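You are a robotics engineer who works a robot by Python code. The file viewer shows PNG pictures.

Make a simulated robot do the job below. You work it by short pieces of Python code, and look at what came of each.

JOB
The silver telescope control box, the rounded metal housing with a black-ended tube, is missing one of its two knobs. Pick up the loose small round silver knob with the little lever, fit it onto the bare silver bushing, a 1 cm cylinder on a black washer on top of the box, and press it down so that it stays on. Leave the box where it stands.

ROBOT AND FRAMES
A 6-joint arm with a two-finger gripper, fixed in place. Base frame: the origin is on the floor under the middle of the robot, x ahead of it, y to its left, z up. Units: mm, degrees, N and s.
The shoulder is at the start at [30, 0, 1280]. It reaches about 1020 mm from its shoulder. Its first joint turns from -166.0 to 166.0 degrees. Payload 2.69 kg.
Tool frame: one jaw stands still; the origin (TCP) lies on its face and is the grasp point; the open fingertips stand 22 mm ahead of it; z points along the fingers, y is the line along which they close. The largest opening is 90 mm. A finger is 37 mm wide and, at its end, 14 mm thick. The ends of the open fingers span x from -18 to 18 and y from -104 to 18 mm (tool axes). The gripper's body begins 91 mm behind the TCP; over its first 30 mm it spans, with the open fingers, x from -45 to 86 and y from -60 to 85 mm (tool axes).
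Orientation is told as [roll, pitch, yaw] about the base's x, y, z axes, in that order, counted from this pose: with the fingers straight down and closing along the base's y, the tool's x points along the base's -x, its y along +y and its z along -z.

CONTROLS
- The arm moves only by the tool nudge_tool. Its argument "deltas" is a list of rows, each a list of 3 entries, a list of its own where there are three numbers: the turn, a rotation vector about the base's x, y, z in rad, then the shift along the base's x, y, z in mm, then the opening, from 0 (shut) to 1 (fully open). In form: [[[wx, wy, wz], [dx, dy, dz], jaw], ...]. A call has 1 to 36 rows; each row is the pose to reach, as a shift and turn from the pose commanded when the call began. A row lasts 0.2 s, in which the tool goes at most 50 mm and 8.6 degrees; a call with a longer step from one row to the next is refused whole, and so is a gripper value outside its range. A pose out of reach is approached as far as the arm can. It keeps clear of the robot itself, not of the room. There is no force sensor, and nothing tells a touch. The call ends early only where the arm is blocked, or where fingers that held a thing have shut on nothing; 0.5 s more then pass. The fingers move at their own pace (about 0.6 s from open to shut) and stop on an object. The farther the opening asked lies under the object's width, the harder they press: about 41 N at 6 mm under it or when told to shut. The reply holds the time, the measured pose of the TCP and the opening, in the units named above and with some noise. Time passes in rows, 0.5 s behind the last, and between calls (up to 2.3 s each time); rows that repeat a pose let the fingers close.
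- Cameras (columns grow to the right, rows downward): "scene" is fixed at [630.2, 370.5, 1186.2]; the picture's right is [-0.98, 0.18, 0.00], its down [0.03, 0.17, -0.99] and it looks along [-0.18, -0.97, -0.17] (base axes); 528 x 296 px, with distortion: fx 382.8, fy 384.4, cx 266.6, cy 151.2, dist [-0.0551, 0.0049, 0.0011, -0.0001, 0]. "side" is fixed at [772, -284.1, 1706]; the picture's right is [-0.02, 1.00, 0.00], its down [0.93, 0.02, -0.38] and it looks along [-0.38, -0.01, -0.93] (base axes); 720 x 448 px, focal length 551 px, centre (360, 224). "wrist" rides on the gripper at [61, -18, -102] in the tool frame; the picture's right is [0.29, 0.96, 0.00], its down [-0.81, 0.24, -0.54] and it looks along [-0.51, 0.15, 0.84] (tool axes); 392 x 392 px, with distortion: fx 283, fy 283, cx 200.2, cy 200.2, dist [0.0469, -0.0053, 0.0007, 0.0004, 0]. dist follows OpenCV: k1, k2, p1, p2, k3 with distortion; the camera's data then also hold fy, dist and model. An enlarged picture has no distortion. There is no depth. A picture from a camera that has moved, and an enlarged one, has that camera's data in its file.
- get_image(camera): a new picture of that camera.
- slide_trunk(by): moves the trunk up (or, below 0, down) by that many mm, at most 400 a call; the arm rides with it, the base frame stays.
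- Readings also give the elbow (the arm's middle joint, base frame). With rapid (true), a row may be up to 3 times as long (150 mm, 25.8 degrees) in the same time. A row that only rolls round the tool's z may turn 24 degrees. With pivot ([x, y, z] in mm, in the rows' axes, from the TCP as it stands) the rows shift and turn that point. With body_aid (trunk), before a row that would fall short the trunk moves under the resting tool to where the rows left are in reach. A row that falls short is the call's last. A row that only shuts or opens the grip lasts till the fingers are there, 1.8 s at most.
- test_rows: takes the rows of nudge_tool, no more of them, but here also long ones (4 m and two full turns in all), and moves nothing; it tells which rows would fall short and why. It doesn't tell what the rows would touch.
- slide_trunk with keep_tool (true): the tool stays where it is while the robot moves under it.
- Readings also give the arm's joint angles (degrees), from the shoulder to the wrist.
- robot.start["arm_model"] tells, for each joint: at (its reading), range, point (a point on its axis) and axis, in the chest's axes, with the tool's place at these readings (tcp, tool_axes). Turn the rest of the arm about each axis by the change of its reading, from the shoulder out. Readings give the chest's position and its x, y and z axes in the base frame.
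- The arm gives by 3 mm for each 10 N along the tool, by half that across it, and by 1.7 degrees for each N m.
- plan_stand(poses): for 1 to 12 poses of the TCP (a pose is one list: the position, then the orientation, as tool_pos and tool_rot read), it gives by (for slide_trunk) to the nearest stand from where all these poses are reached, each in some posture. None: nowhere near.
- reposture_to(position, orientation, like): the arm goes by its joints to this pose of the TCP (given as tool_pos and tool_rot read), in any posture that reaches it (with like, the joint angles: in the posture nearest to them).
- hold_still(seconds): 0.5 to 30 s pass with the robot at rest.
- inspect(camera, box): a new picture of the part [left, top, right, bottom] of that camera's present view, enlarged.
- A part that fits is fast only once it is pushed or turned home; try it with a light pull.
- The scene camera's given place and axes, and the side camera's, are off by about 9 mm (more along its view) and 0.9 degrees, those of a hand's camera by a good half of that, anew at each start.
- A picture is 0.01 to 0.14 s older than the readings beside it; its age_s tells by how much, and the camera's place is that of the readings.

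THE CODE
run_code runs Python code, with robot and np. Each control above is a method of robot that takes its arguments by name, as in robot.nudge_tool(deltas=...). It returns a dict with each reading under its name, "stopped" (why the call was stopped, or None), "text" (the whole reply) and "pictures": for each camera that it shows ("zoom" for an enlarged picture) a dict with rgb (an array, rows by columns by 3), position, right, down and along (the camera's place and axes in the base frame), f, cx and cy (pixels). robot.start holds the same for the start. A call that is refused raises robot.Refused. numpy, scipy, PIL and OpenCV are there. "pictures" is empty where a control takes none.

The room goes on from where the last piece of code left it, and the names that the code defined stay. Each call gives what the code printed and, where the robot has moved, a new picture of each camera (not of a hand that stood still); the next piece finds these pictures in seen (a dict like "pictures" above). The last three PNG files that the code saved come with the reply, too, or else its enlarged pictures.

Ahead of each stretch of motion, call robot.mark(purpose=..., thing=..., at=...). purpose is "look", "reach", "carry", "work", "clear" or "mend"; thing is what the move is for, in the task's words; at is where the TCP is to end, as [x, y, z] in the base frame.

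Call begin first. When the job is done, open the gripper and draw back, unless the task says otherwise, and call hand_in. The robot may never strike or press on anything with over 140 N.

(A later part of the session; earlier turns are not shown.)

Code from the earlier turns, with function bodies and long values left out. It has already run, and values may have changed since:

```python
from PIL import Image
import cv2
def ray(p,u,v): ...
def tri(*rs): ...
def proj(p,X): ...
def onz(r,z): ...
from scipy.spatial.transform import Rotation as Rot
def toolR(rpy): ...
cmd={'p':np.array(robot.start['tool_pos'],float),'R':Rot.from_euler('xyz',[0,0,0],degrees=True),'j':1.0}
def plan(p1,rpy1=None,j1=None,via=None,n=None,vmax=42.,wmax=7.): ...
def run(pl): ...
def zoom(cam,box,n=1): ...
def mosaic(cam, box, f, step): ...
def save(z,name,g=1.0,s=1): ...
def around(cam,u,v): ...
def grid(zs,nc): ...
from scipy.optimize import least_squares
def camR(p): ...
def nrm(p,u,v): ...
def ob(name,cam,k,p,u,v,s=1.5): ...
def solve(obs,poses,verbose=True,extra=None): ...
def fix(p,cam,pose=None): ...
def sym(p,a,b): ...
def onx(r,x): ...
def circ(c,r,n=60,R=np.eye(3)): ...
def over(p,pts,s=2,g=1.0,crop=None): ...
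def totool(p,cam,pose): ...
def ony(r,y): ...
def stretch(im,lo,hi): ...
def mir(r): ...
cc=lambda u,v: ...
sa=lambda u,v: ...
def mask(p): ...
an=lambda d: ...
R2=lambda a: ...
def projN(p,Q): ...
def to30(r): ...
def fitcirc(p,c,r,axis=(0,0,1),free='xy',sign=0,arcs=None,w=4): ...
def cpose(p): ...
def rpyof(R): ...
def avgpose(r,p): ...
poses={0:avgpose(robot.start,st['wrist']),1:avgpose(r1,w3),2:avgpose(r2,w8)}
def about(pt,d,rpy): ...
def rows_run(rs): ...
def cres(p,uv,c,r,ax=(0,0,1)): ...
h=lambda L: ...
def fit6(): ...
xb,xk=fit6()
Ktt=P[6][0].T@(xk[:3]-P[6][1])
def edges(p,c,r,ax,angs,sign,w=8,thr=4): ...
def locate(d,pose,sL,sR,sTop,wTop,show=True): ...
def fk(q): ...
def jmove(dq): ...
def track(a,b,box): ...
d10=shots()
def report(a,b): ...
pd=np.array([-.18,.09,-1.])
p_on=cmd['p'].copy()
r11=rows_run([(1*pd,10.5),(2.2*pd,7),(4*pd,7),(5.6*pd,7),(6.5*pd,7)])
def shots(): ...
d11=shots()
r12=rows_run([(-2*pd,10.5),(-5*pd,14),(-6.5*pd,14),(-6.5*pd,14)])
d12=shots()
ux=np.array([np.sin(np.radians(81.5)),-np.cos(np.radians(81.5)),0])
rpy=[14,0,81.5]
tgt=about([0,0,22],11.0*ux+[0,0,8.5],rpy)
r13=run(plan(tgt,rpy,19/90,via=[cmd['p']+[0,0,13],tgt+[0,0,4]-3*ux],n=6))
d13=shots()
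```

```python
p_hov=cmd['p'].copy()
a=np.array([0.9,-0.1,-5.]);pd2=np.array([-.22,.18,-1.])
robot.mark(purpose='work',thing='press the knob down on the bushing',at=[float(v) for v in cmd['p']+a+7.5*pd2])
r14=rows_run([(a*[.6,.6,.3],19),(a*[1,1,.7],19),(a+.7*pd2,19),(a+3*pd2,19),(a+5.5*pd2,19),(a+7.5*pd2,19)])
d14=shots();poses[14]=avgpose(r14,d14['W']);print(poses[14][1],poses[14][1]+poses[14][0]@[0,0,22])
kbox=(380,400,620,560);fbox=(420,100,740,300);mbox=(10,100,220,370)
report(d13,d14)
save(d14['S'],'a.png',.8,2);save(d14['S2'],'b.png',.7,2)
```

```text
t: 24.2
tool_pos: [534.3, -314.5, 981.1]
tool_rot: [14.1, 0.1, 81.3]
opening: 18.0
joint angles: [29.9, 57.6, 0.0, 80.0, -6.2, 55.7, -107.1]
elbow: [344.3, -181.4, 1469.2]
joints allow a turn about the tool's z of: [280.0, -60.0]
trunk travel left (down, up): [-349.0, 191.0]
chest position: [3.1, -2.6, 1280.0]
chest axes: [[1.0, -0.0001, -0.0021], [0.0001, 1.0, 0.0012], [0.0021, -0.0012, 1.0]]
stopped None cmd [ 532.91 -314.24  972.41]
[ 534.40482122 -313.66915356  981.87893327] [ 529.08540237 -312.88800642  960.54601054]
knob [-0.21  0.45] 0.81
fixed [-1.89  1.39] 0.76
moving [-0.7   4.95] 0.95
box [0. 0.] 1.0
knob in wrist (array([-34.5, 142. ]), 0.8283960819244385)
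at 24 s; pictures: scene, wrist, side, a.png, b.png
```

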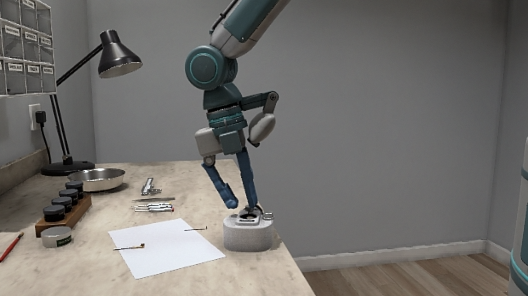

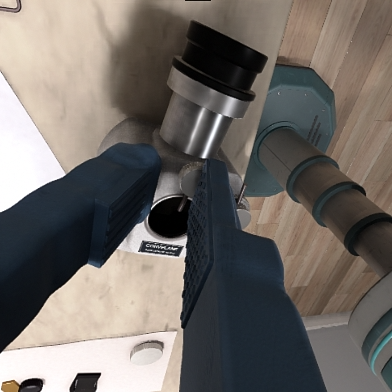

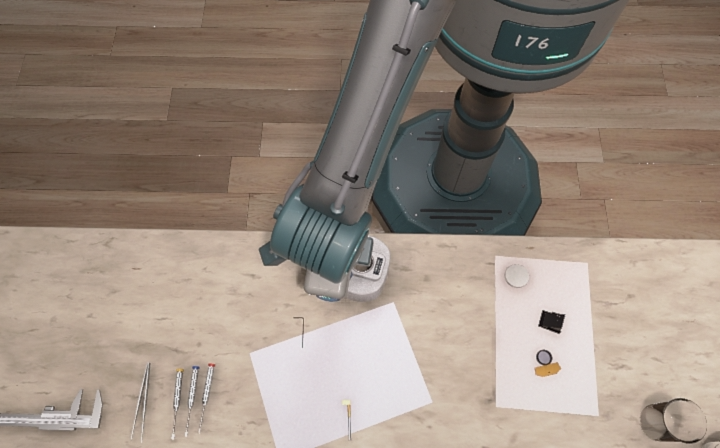

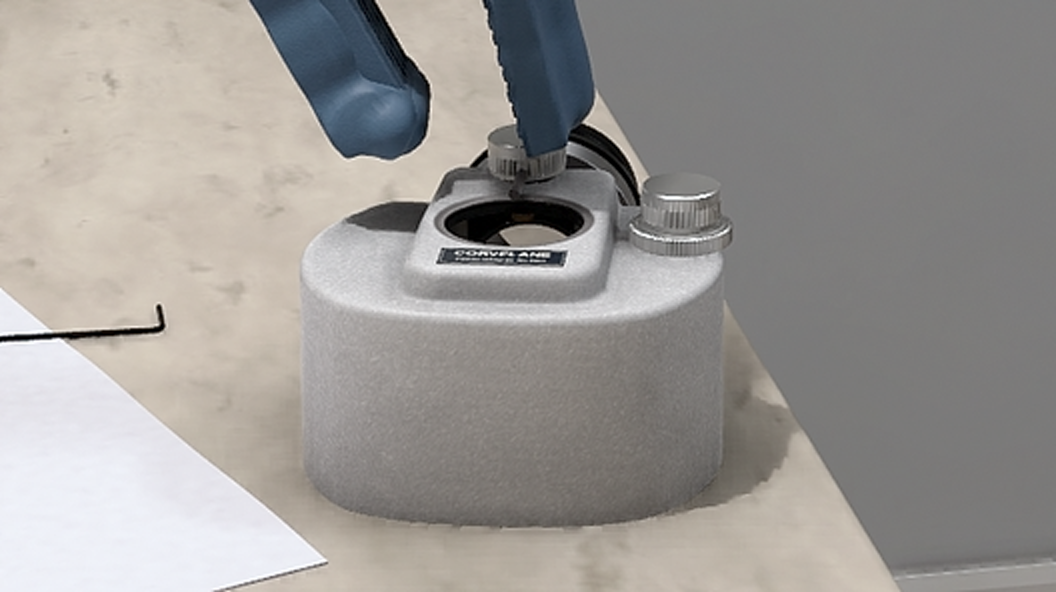

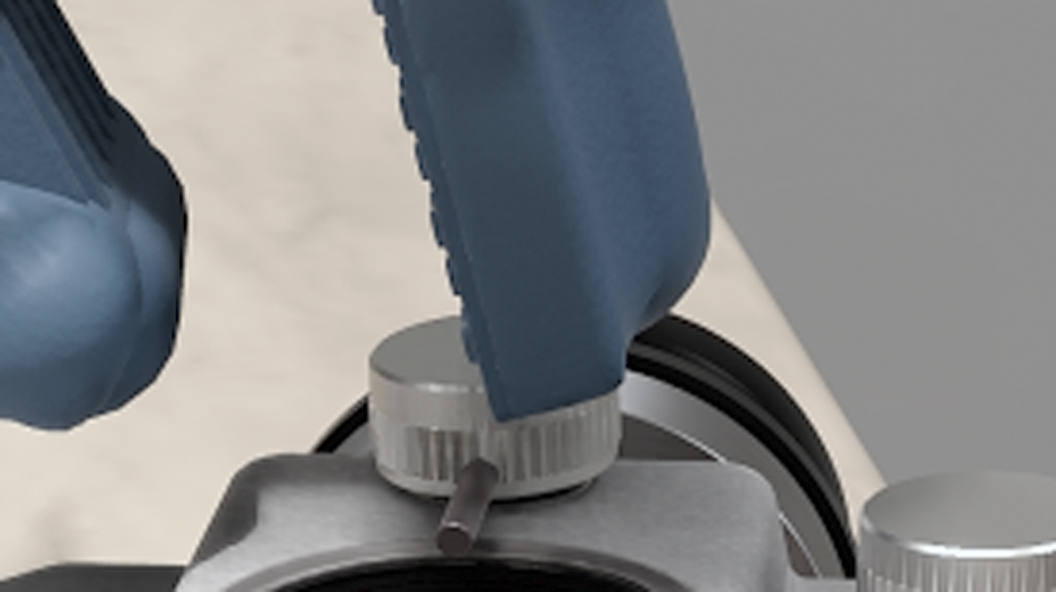

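```python
p0=cmd['p'].copy();g=p_hov-12.7*ux+[0,0.3,-10.5]
way=[(p0-3*pd2,19),(p0-8*pd2,19),(p_hov+[0,0,0],19),(p_hov-5*ux+[0,0,1],22.3),(p_hov-11*ux+[0,0,0],22.3),(g+[0,0,7.5],22.3),(g+[0,0,2.5],22.3),(g,22.3)]
robot.mark(purpose='reach',thing='knob on the bushing, for a light pull',at=[float(v) for v in g])
r15=rows_run([(p-p0,j) for p,j in way])
d15=shots();poses[15]=avgpose(r15,d15['W']);print(poses[15][1],poses[15][1]+poses[15][0]@[0,0,22])
report(d13,d15)
save(d15['S'],'a.png',.8,2);save(d15['S2'],'b.png',.7,2);save(zoom('wrist',[130,130,230,230],2),'c.png',.7,2)
```

```text
t: 26.1
tool_pos: [519.8, -311.2, 975.9]
tool_rot: [14.1, 0.1, 81.5]
opening: 21.9
joint angles: [30.3, 56.5, 0.0, 83.6, -6.5, 53.2, -107.1]
elbow: [340.5, -183.0, 1473.0]
joints allow a turn about the tool's z of: [280.0, -60.0]
trunk travel left (down, up): [-349.0, 191.0]
chest position: [4.4, -1.9, 1279.2]
chest axes: [[1.0, 0.0, -0.0035], [0.0, 1.0, 0.0018], [0.0035, -0.0018, 1.0]]
stopped None cmd [ 521.1  -313.31  974.41]
[ 520.85766491 -310.609862    975.73745594] [ 515.53816539 -309.82283096  954.40476959]
knob [0.14 0.07] 0.55
fixed [ 8.59 -5.44] 0.75
moving [49.18  6.15] 0.68
box [0. 0.] 0.94
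knob in wrist (array([109., 235.]), 0.807969331741333)
at 26 s; pictures: scene, wrist, side, a.png, b.png, c.png
```

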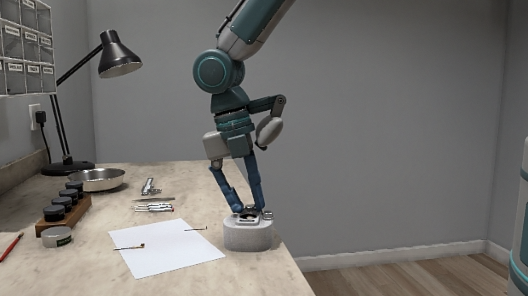

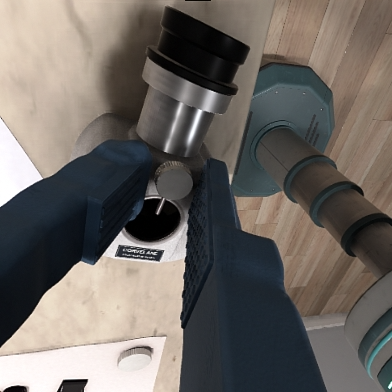

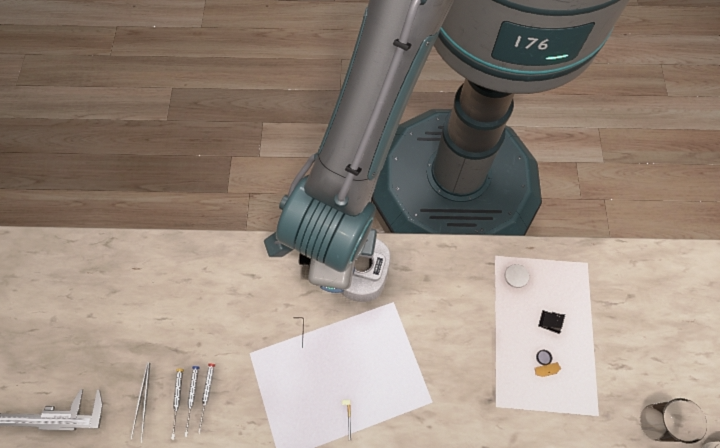

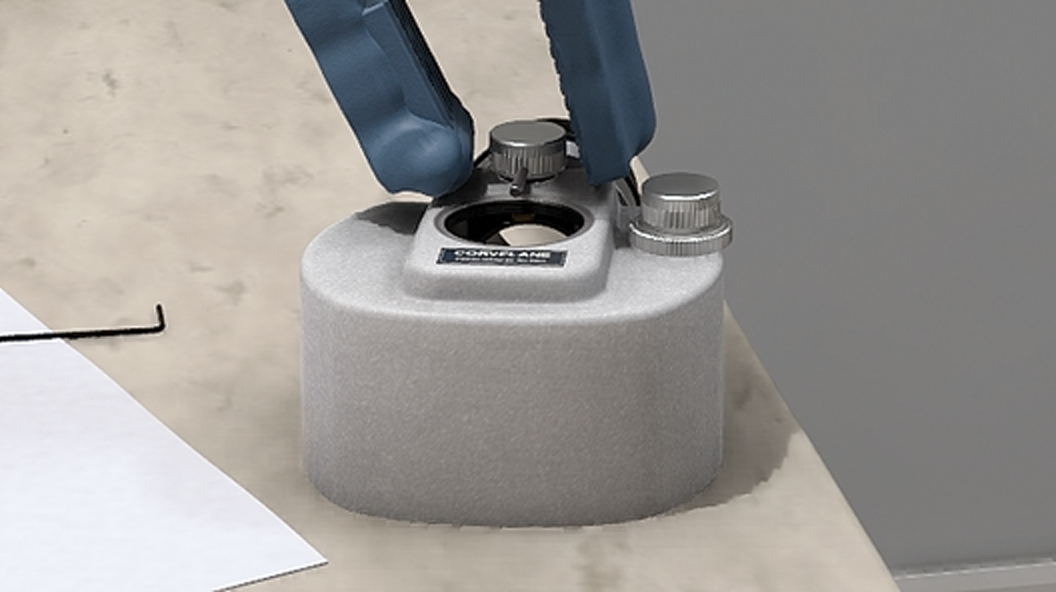

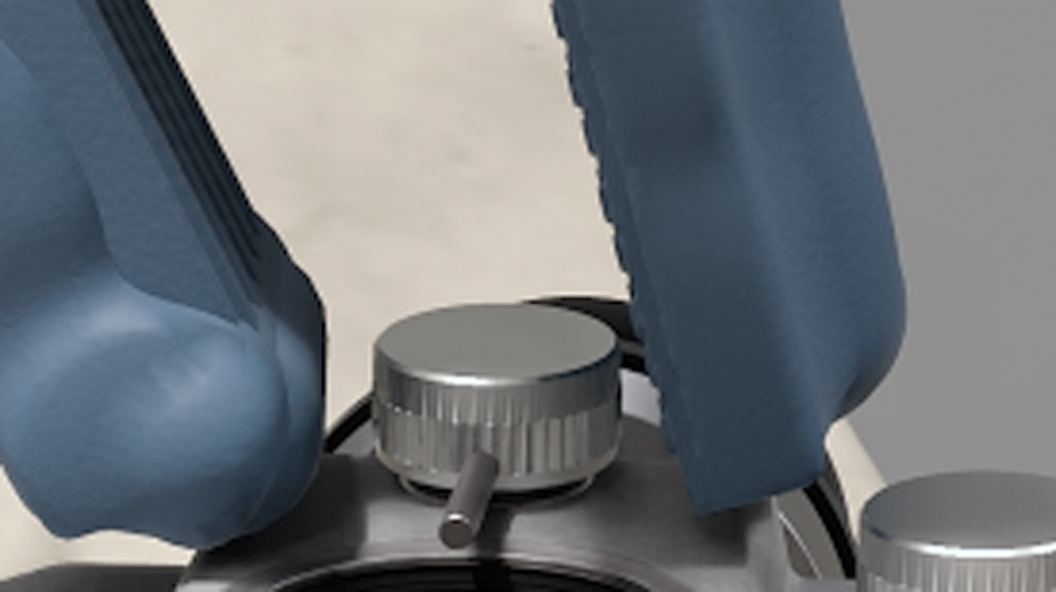

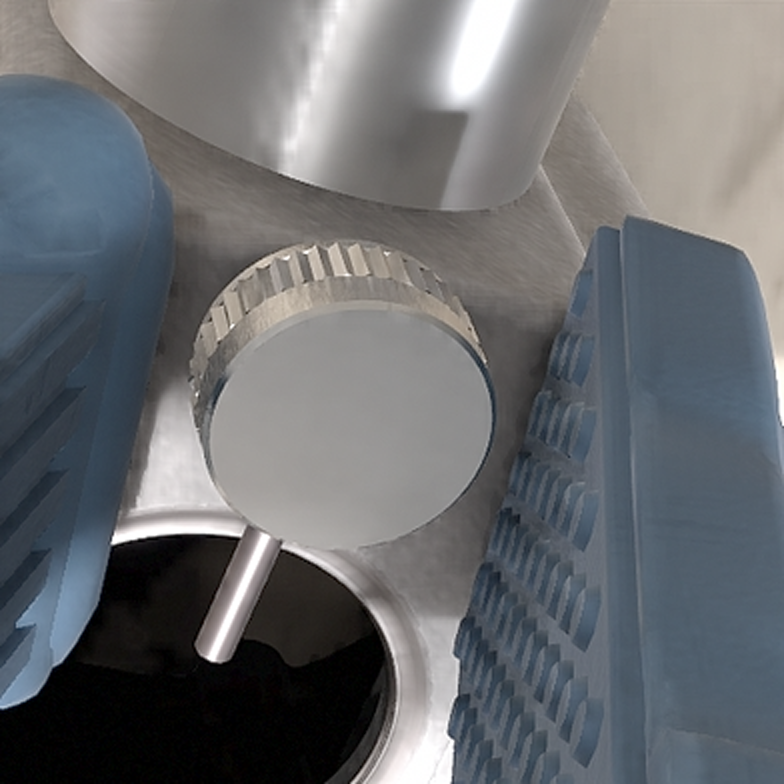

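```python
a=3.3*ux+[0,-0.8,-1.3]
robot.mark(purpose='work',thing='light pull on the knob',at=[float(v) for v in cmd['p']+a+[0,0,4.5]])
r16=rows_run([(a*[.5,.5,.2],22.3),(a*[1,1,.7],18.5),(a,13.8),(a,13.8),(a,13.8),(a+[0,0,1.5],13.8),(a+[0,0,3.2],13.8),(a+[0,0,4.5],13.8)])
d16=shots();poses[16]=avgpose(r16,d16['W']);print(poses[16][1],poses[16][1]+poses[16][0]@[0,0,22])
kbox=(400,300,600,550);fbox=(680,280,920,450);mbox=(20,250,300,480)
report(d15,d16)
save(d16['S'],'a.png',.8,2);save(d16['S2'],'b.png',.7,2);save(zoom('wrist',[130,130,230,230],2),'c.png',.7,2)
```

```text
t: 28.3
tool_pos: [524.0, -312.9, 978.7]
tool_rot: [14.0, 0.0, 81.5]
opening: 14.7
joint angles: [30.4, 56.4, 0.0, 83.0, -6.3, 53.7, -107.4]
elbow: [340.3, -183.0, 1471.0]
joints allow a turn about the tool's z of: [280.0, -60.0]
trunk travel left (down, up): [-349.0, 191.0]
chest position: [4.5, -2.0, 1279.2]
chest axes: [[1.0, 0.0, -0.0035], [0.0, 1.0, 0.0019], [0.0035, -0.0019, 1.0]]
stopped None cmd [ 524.36 -314.6   977.61]
[ 523.14838852 -312.58088568  978.8616895 ] [ 517.86262281 -311.76158479  957.52183414]
knob [-0.46 -5.29] 0.52
fixed [-2.87 -3.67] 0.99
moving [ 3.37 -7.12] 0.98
box [-0.77 -0.49] 0.98
knob in wrist (array([67., 53.]), 0.818014919757843)
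at 28 s; pictures: scene, wrist, side, a.png, b.png, c.png
```

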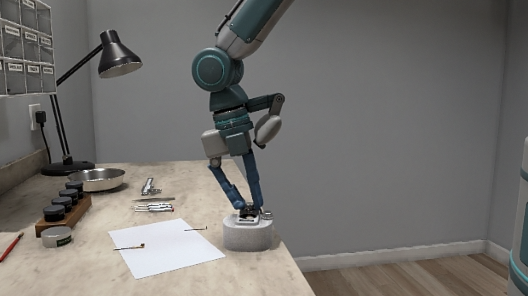

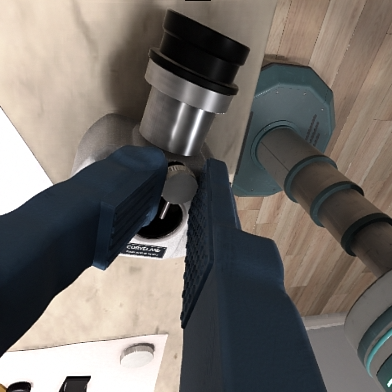

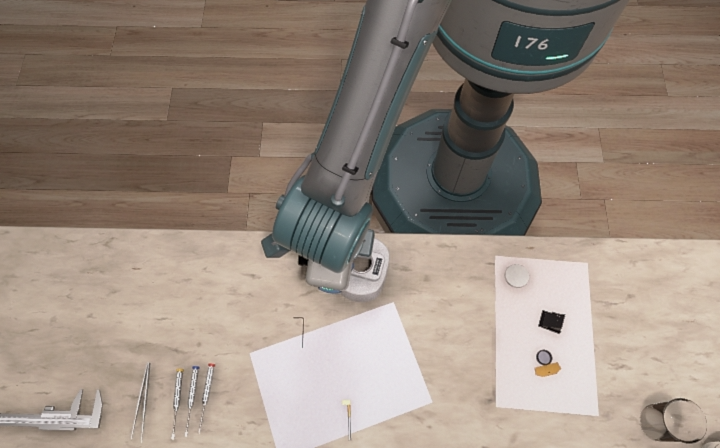

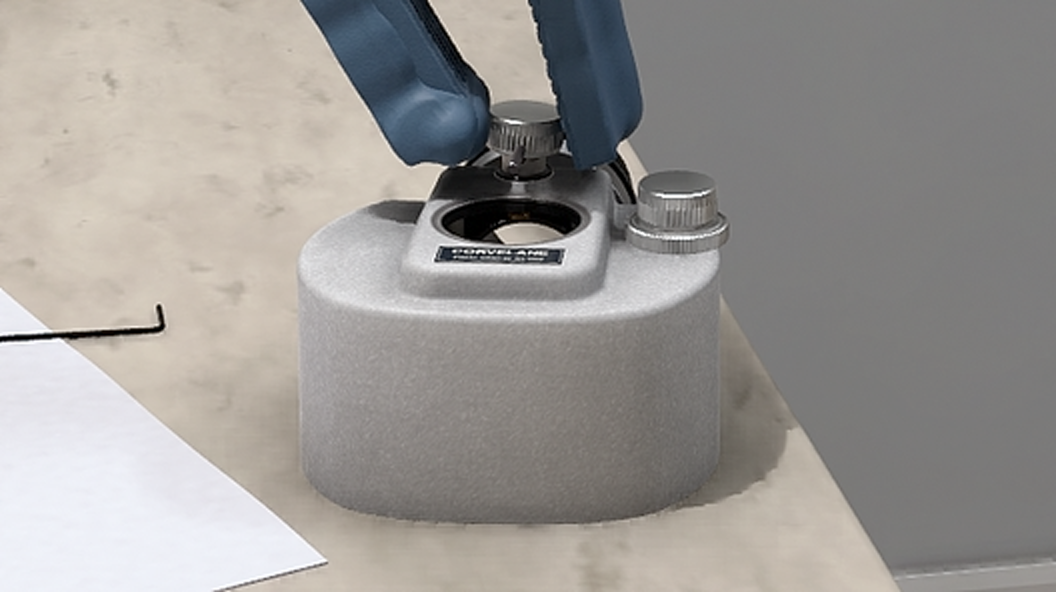

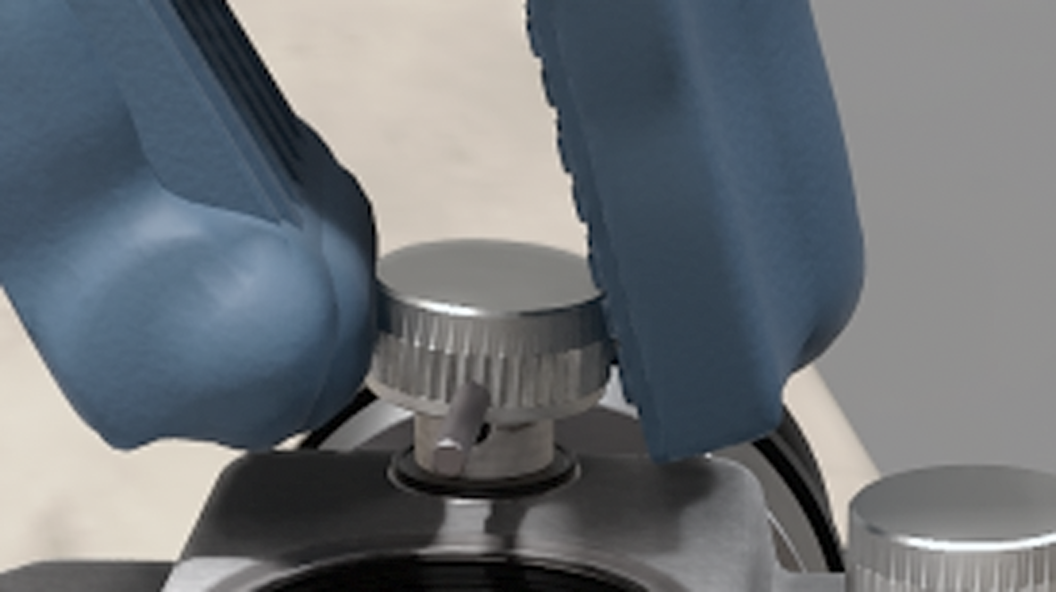

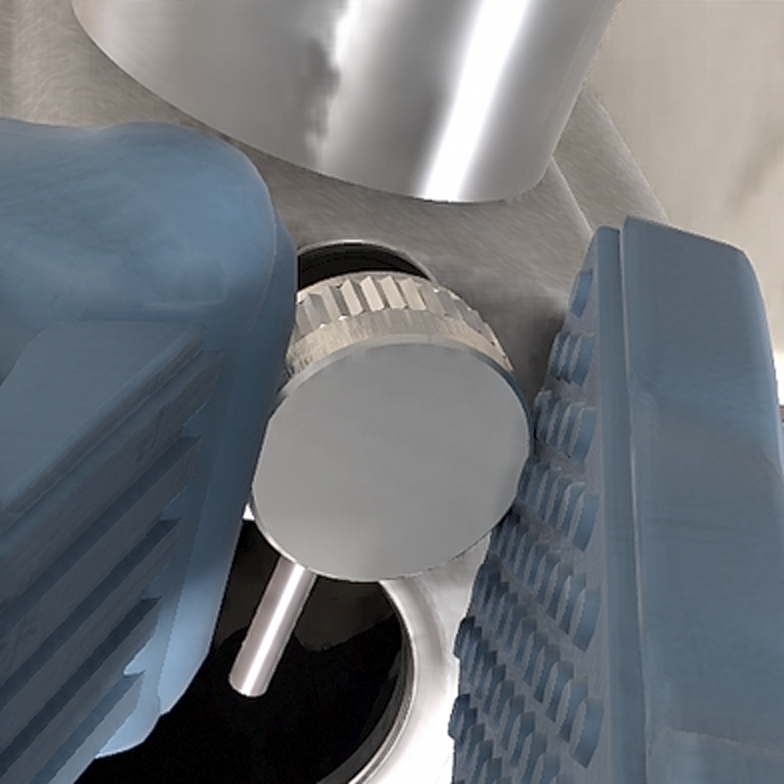

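```python
tgt=cmd['p']+[0,0,19]
robot.mark(purpose='mend',thing='lift the freed knob clear of the bushing',at=[float(v) for v in tgt])
r17=run(plan(tgt,n=5))
def shots2():
    return dict(S=zoom('scene',[222,183,286,219],4),K=zoom('scene',[238,186,266,202],8),S2=zoom('scene',[236,193,266,215],6),WB=zoom('wrist',[148,136,184,172],6),WK=zoom('wrist',[154,160,204,210],6))
d17=shots2();poses[17]=avgpose(r17,d17['WB']);print(poses[17][1])
def im(z,g,s): return cv2.resize(np.clip(255*(np.asarray(z['rgb'],float)/255)**g,0,255).astype(np.uint8),None,fx=s,fy=s,interpolation=cv2.INTER_CUBIC)
Image.fromarray(np.vstack([im(d17['K'],.8,2),im(d17['S2'],.8,2)])).save('a.png');save(d17['WB'],'b.png',.7,2);save(d17['WK'],'c.png',.7,2)
```

```text
t: 29.7
tool_pos: [524.6, -312.3, 997.7]
tool_rot: [14.1, 0.0, 81.5]
opening: 14.7
joint angles: [30.3, 54.7, 0.0, 83.2, -6.1, 55.3, -107.6]
elbow: [335.8, -180.4, 1486.4]
joints allow a turn about the tool's z of: [280.0, -60.0]
trunk travel left (down, up): [-349.0, 191.0]
chest position: [4.4, -1.9, 1279.2]
chest axes: [[1.0, 0.0, -0.0034], [0.0, 1.0, 0.0018], [0.0034, -0.0018, 1.0]]
stopped None cmd [ 524.36 -314.6   996.61]
[ 524.17405596 -311.9356656   998.03437288]
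at 30 s; pictures: scene, wrist, side, a.png, b.png, c.png
```

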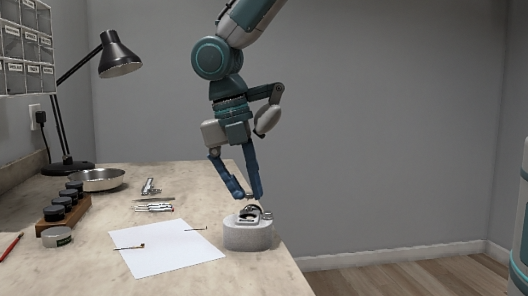

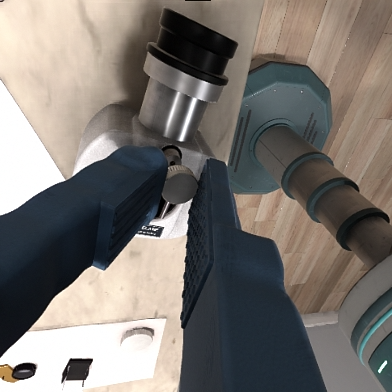

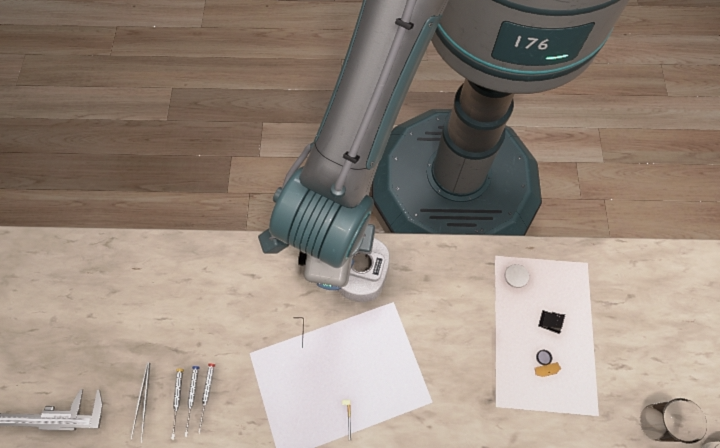

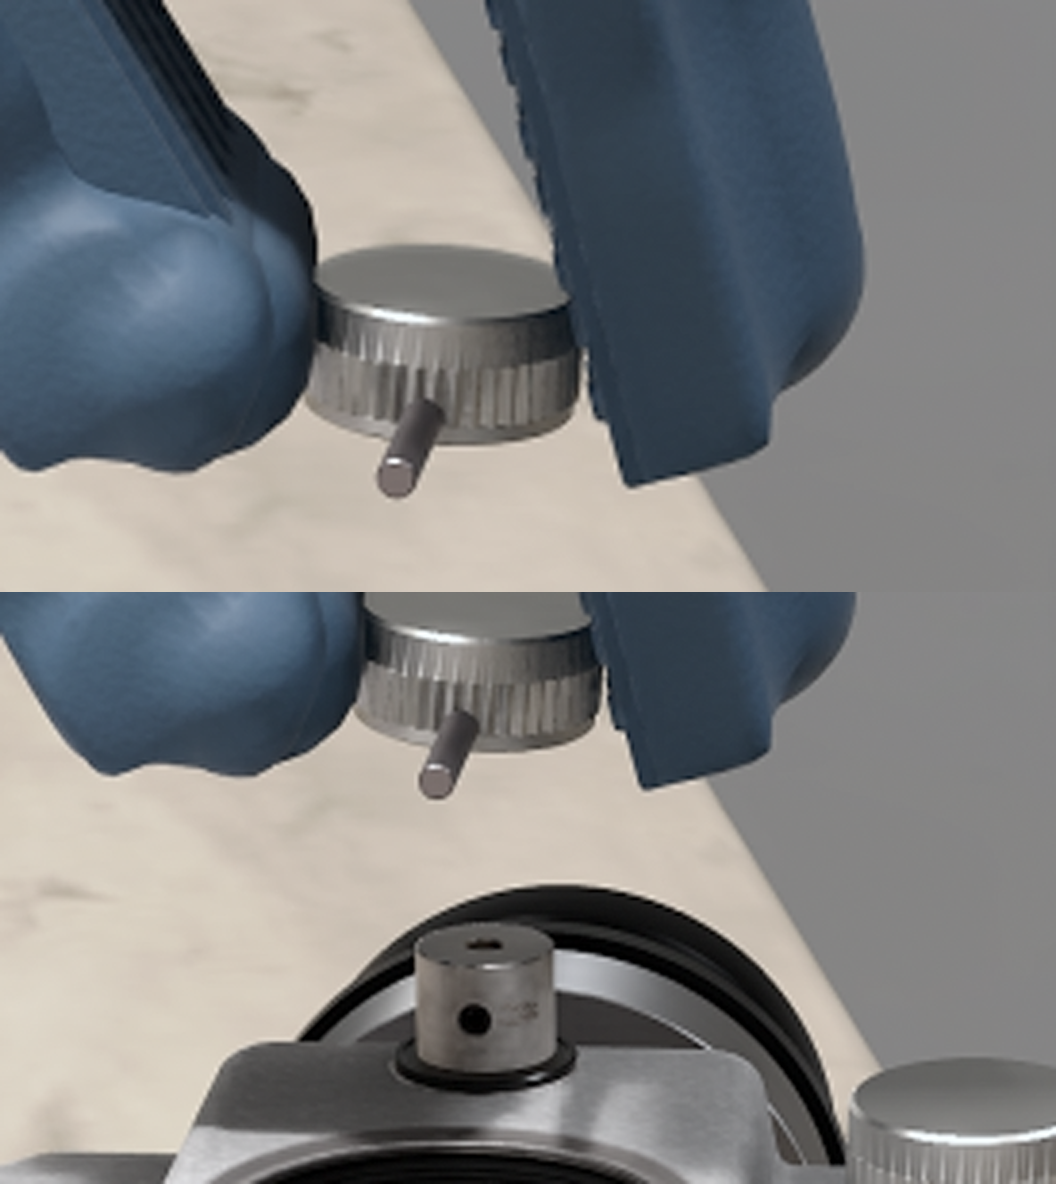

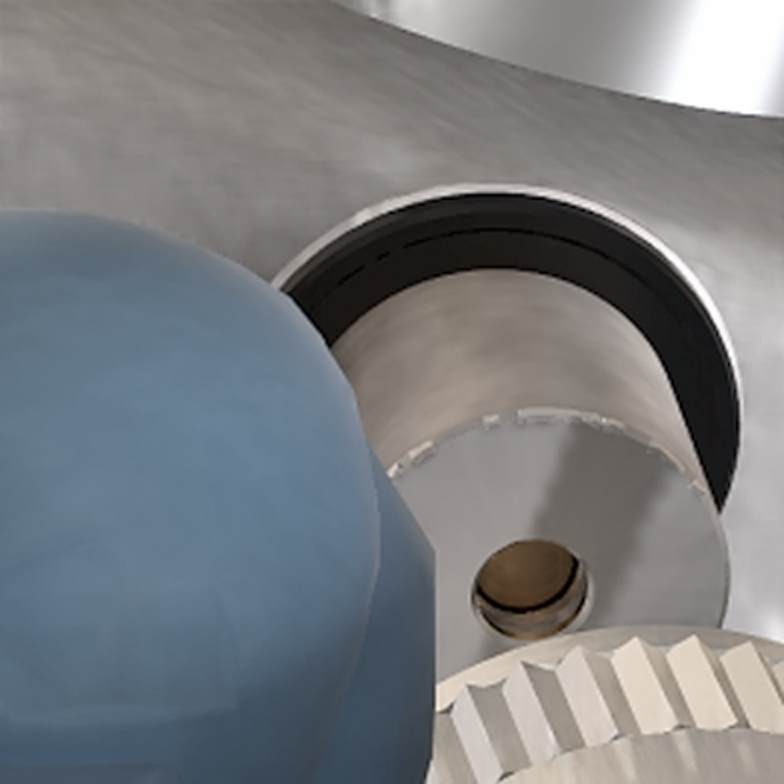

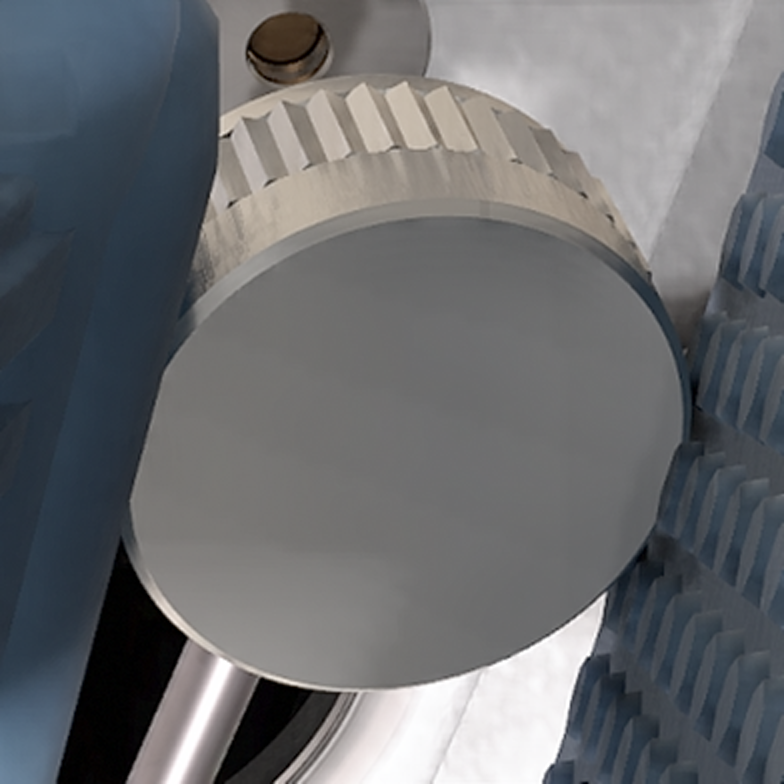

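```python
Pp=poses[17]
WB=fix(d17['WB'],'wrist',Pp);WK=fix(d17['WK'],'wrist',Pp);SK=fix(d17['K'],'scene');SB=fix(d17['S2'],'scene')
b0=tri(ray(WB,533/2,591/2),ray(SB,484/2,(944-592)/2));print(b0)
eb=edges(WB,b0[0]-[0,0,8.12],4.75,[0,0,1],range(-130,-15,6),-1,6)
sb=least_squares(lambda c:np.r_[cres(WB,eb,c-[0,0,8.12],4.75),(proj(WB,c)-[266.5,295.5])*.05,2*(proj(SB,c)-[242,176])*.14],b0[0],diff_step=1e-6);print(sb.x,sb.fun.round(2))
kt_w=h([(460,216),(390,222),(320,242),(250,283),(190,340),(131,500),(143,565),(185,622),(250,667),(370,688),(460,676),(550,633),(615,575),(670,480),(684,410),(668,330),(620,266),(550,228)])
kb_w=h([(222,117),(290,87),(375,74),(450,81),(520,110)])
kt_s=h([(335,260),(380,248),(440,244),(500,250),(545,264),(540,311),(490,319),(440,319),(380,311),(340,300)])
kb_s=h([(315,410),(345,428),(380,438),(460,445),(500,444),(540,435),(565,422)])
def fk2(x):
    c=x[:3];ax=np.array([x[3],x[4],1.]);ax/=np.linalg.norm(ax);cb=c-xk[7]*ax
    return np.r_[cres(WK,kt_w,c,xk[5],ax),cres(WK,kb_w,cb,xk[6],ax),.6*cres(SK,kt_s,c,xk[5],ax),.6*cres(SK,kb_s,cb,xk[6],ax),.6*cres(SK,h([(303,385),(580,390)]),cb+1*ax,8.5,ax)]
sk=least_squares(fk2,np.r_[Pp[1]+Pp[0]@Ktt,0.01,0.01]);print(sk.x,sk.fun.round(2))
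ax=np.array([sk.x[3],sk.x[4],1.]);ax/=np.linalg.norm(ax)
B=sb.x;Bb=B-[0,0,8.12];kb=sk.x[:3]-xk[7]*ax
print('offset',kb-B,'tilt',np.degrees(ax[:2]))
Kbt=Pp[0].T@(kb-Pp[1]);Ktt=Pp[0].T@(sk.x[:3]-Pp[1]);Kax=Pp[0].T@ax;print(Kbt,Ktt)
```

```text
(array([ 528.53708149, -314.72775194,  960.10604733]), [array([-0.1,  0. ,  0. ]), array([ 0.1, -0. , -0. ])])
[ 528.51621171 -314.58178464  960.1607745 ] [ 0.01 -0.   -0.01 -0.01 -0.02 -0.02 -0.02 -0.02 -0.03 -0.02 -0.02 -0.01 -0.01 -0.    0.    0.    0.02  0.09  0.18 -0.05  0.02]
[ 528.70405053 -314.36031699  984.44229795   -0.06097012    0.00593556] [-0.03 -0.04 -0.01 -0.05 -0.04  0.07  0.17  0.1   0.1   0.01  0.05 -0.01 -0.08 -0.11 -0.01  0.09  0.16  0.11  0.04  0.05  0.01  0.02 -0.02 -0.14
 -0.04  0.05  0.06 -0.03 -0.03  0.02  0.03  0.    0.01 -0.18 -0.03  0.03  0.04  0.07  0.01 -0.05 -0.1   0.2 ]
offset [ 0.66446984  0.17506667 16.4640713 ] tilt [-3.48679457  0.33944643]
[  1.72053088 -10.39152869  19.45754749] [ 1.7375979  -8.01635433 11.99429459]
at 30 s; pictures: none, as the robot has not moved
```

```python
Rn=Rot.from_rotvec(np.radians([0.3,3.1,0]))*cmd['R'];rpy=Rn.as_euler('xyz',degrees=True);print(rpy)
tgt=about(Kbt,[-0.4,0.3,-12.5],rpy)
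robot.mark(purpose='mend',thing='knob onto the bare silver bushing again',at=[float(a) for a in tgt])
r18=run(plan(tgt,rpy,n=5))
d18=shots();poses[18]=avgpose(r18,d18['W']);print(poses[18][1])
save(d18['S2'],'b.png',.8,2);save(d18['W'],'c.png',.7,2)
```

```text
[17.11030023  0.16142511 81.50438256]
t: 30.9
tool_pos: [525.2, -314.2, 984.5]
tool_rot: [17.1, 0.1, 81.3]
opening: 14.7
joint angles: [29.9, 57.4, 0.0, 80.0, -7.3, 58.5, -106.6]
elbow: [345.9, -181.5, 1465.3]
joints allow a turn about the tool's z of: [280.0, -60.0]
trunk travel left (down, up): [-349.0, 191.0]
chest position: [4.8, -2.1, 1279.2]
chest axes: [[1.0, 0.0, -0.0037], [0.0, 1.0, 0.0019], [0.0037, -0.0019, 1.0]]
stopped None cmd [ 525.12 -314.41  984.36]
[ 525.06508672 -313.71286993  985.64134534]
at 31 s; pictures: scene, wrist, side, b.png, c.png
```

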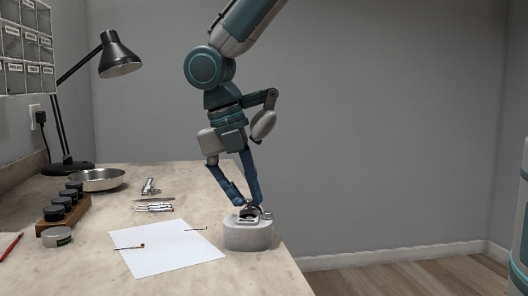

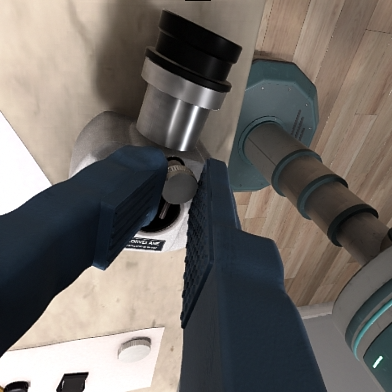

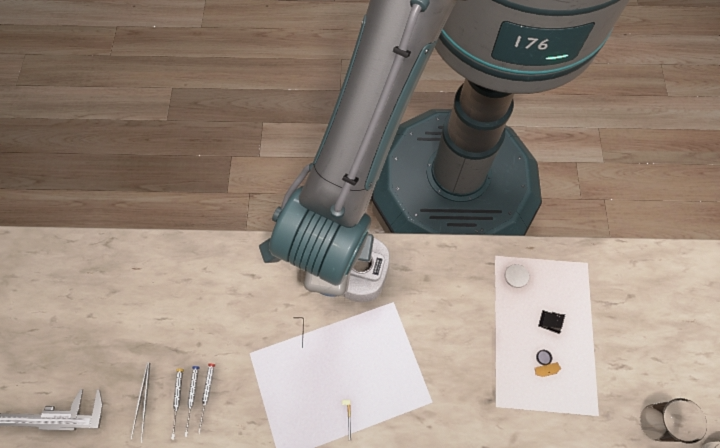

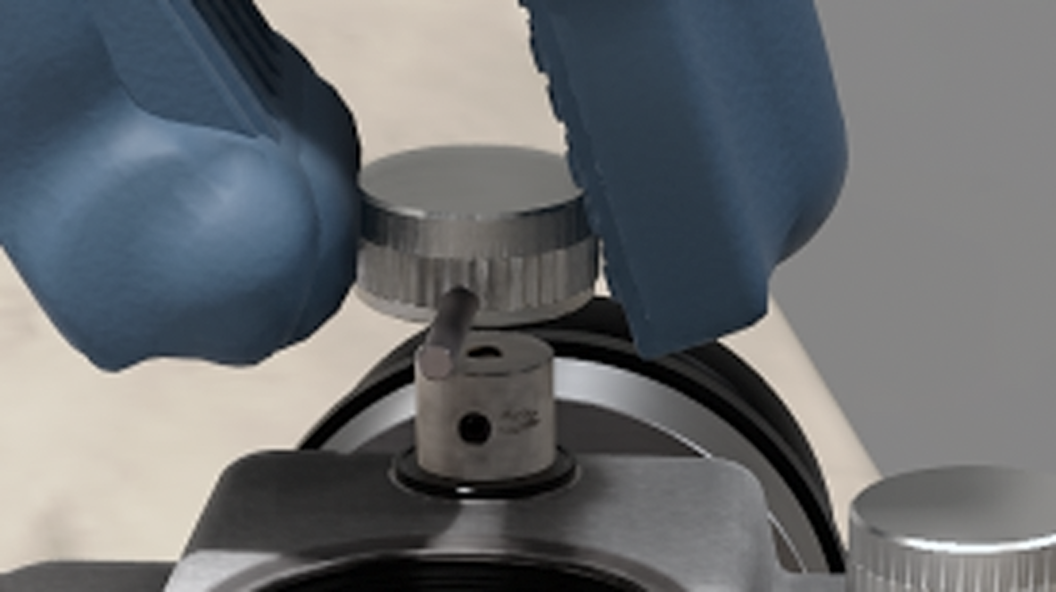

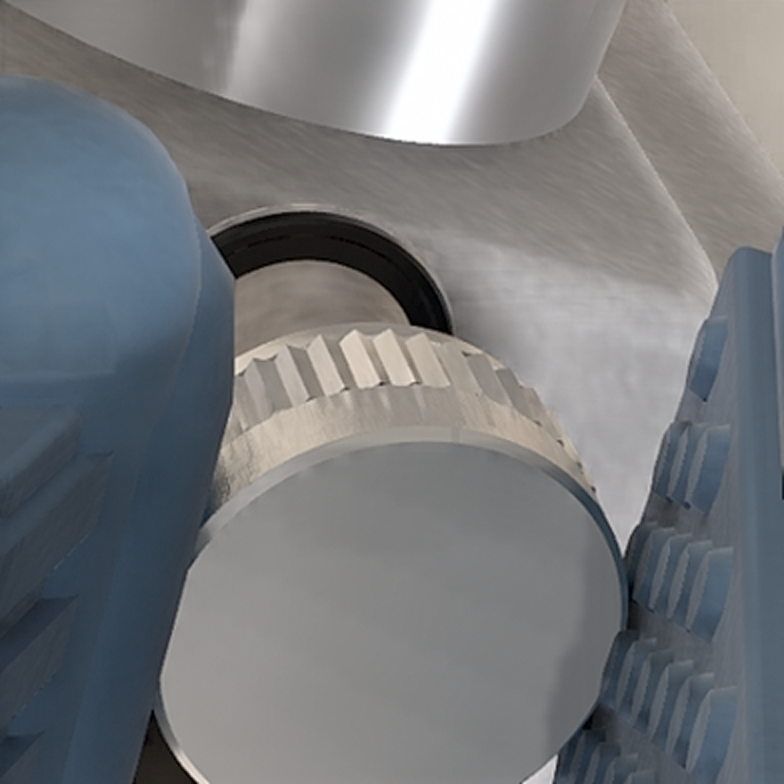

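```python
t18=locate(d18,poses[18],(354,275),(599,275),(477,145),(310,260))
```

```text
[-0.57  0.01 -0.    0.03  0.05  0.02 -0.03 -0.01 -0.03 -0.01  0.06 -0.02  0.02  0.14  0.12  0.07  0.06  0.04 -0.    0.   -0.05 -0.07 -0.08 -0.1
 -0.11]
manual [ 0.39 -0.51  4.43]
tcp [ 525.14 -312.76  986.26] minus cmd [0.01 1.64 1.9 ] knob bottom - bush top [ 0.53 -0.55  4.45] tilt [-0.6  0.1]
at 31 s; pictures: a.png, b.png
```

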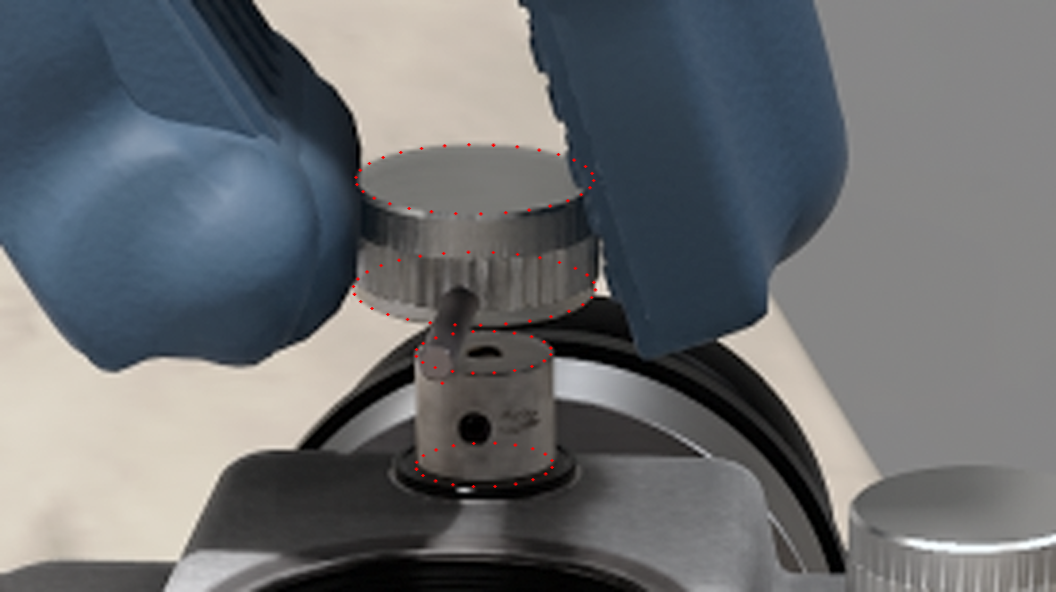

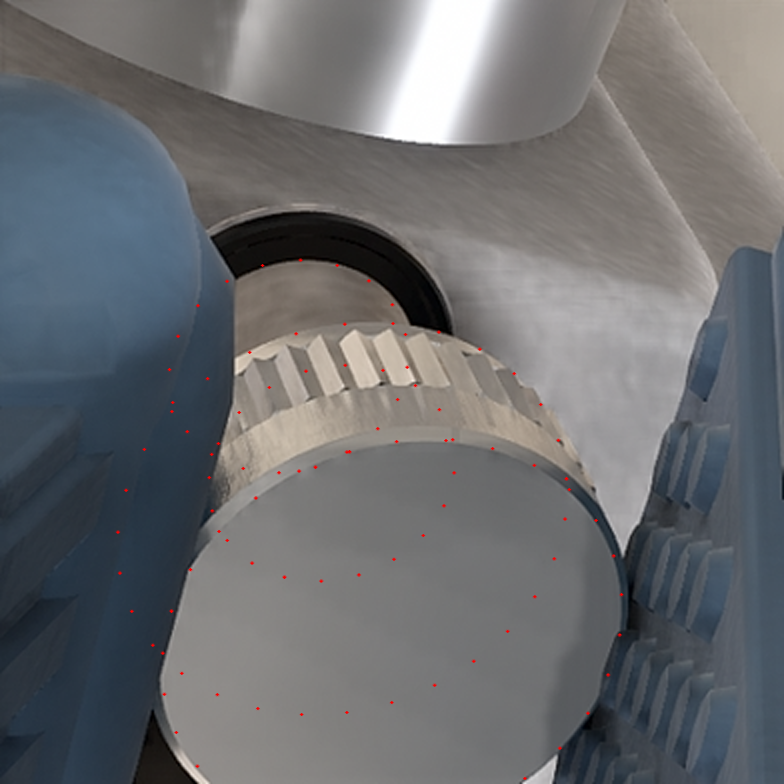

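```python
tgt=cmd['p']+[-0.15,0.3,-3.5]
robot.mark(purpose='mend',thing='knob onto the bare silver bushing again',at=[float(a) for a in tgt])
r19=run(plan(tgt,n=3))
d19=shots();poses[19]=avgpose(r19,d19['W']);print(poses[19][1])
ds,s_=track(d18['S2'],d19['S2'],(340,130,600,270));dw,s2_=track(d18['W'],d19['W'],(250,200,420,300));print(ds,s_,dw,s2_)
t19=locate(d19,poses[19],ds+(354,275),ds+(599,275),ds+(477,145),dw+(310,260))
```

```text
t: 32.0
tool_pos: [524.9, -313.2, 982.8]
tool_rot: [17.1, 0.1, 81.4]
opening: 14.7
joint angles: [29.8, 57.6, 0.0, 80.0, -7.3, 58.3, -106.6]
elbow: [343.6, -180.1, 1465.4]
joints allow a turn about the tool's z of: [270.0, -60.0]
trunk travel left (down, up): [-349.0, 191.0]
chest position: [4.5, -1.9, 1279.2]
chest axes: [[1.0, 0.0, -0.0035], [0.0, 1.0, 0.0018], [0.0035, -0.0018, 1.0]]
stopped None cmd [ 524.97 -314.11  980.86]
[ 525.18785414 -313.07750237  983.20080802]
[ 0.5 29. ] 0.99159836769104 [13.5  8.5] 0.9845678806304932
[-0.61  0.04  0.04 -0.01 -0.01  0.02  0.02  0.01  0.    0.04 -0.05  0.02  0.    0.13  0.11  0.09  0.07  0.04  0.02 -0.01 -0.02 -0.04 -0.06 -0.06
 -0.08 -0.1  -0.13]
manual [0.47 0.14 2.51]
tcp [ 525.22 -312.17  984.38] minus cmd [0.24 1.94 3.52] knob bottom - bush top [0.62 0.04 2.58] tilt [-0.6  0.1]
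at 32 s; pictures: scene, wrist, side, a.png, b.png
```

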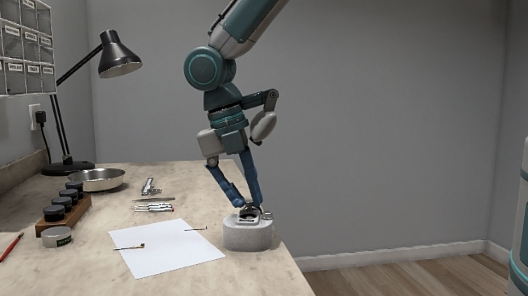

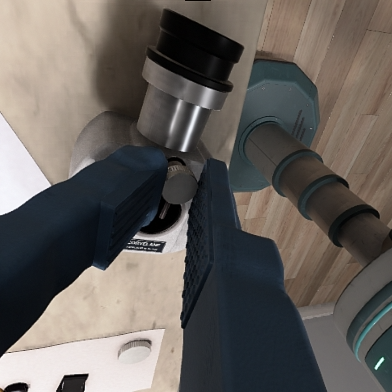

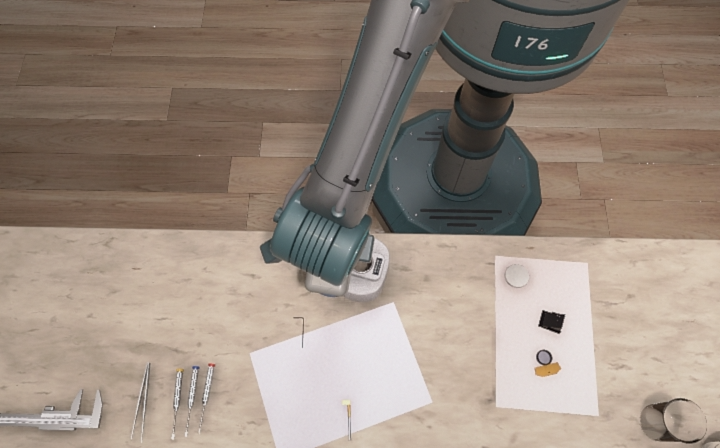

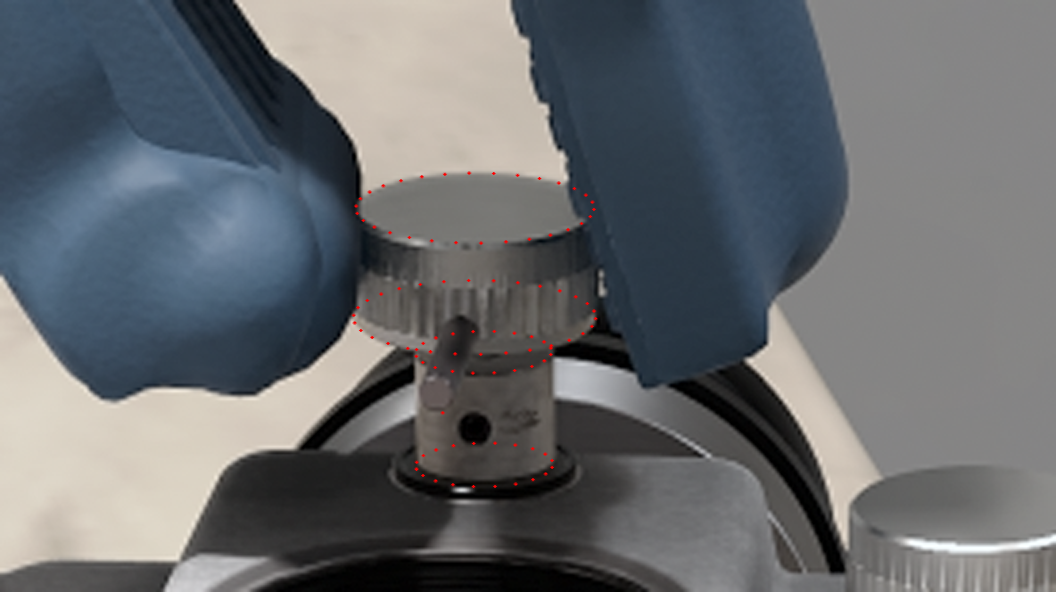

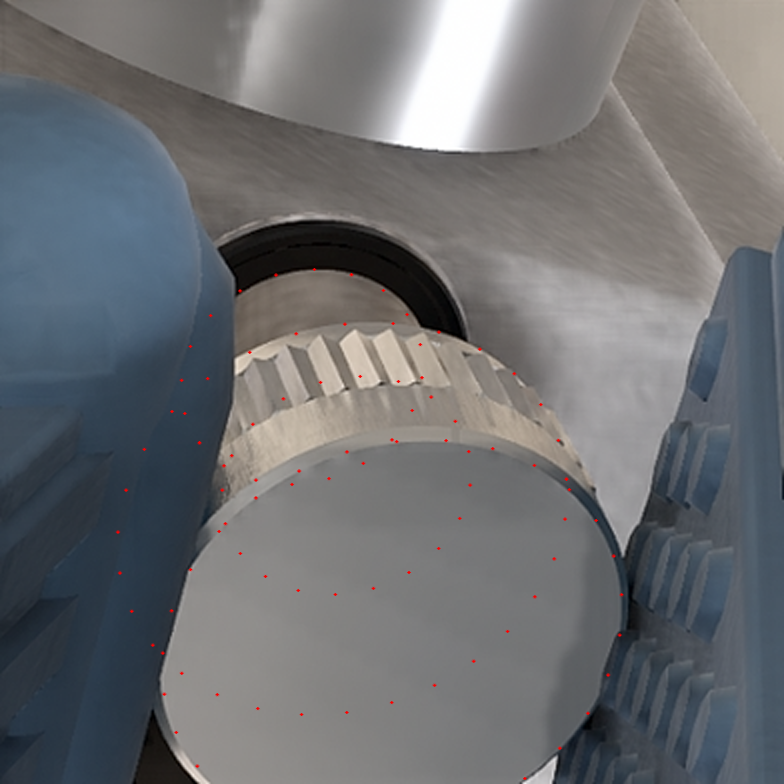

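```python
a=np.array([-0.3,-0.3,0])
robot.mark(purpose='work',thing='knob onto the bare silver bushing',at=[float(v) for v in cmd['p']+a+[0,0,-6]])
r20=rows_run([(a+[0,0,-1.2],13.8),(a+[0,0,-3],13.8),(a+[0,0,-4.8],13.8),(a+[0,0,-6],13.8)])
d20=shots();poses[20]=avgpose(r20,d20['W']);print(poses[20][1])
kbox=(380,170,580,330);fbox=(660,150,880,340);mbox=(60,150,340,400)
report(d19,d20)
save(d20['S2'],'b.png',.8,2);save(d20['W'],'c.png',.7,2)
```

```text
t: 33.1
tool_pos: [524.7, -312.9, 977.5]
tool_rot: [17.1, 0.1, 81.4]
opening: 14.7
joint angles: [29.8, 58.1, 0.0, 80.3, -7.3, 57.4, -106.4]
elbow: [346.4, -179.5, 1461.8]
joints allow a turn about the tool's z of: [270.0, -60.0]
trunk travel left (down, up): [-349.0, 191.0]
chest position: [4.5, -2.0, 1279.2]
chest axes: [[1.0, 0.0, -0.0035], [0.0, 1.0, 0.0019], [0.0035, -0.0019, 1.0]]
stopped None cmd [ 524.67 -314.41  974.86]
[ 523.71479884 -312.76586036  977.5618743 ]
knob [1.58 7.46] 0.95
fixed [2.35 6.37] 0.91
moving [1.61 7.57] 0.55
box [0.56 0.26] 0.99
knob in wrist (array([0., 0.]), 0.9051750302314758)
at 33 s; pictures: scene, wrist, side, b.png, c.png
```

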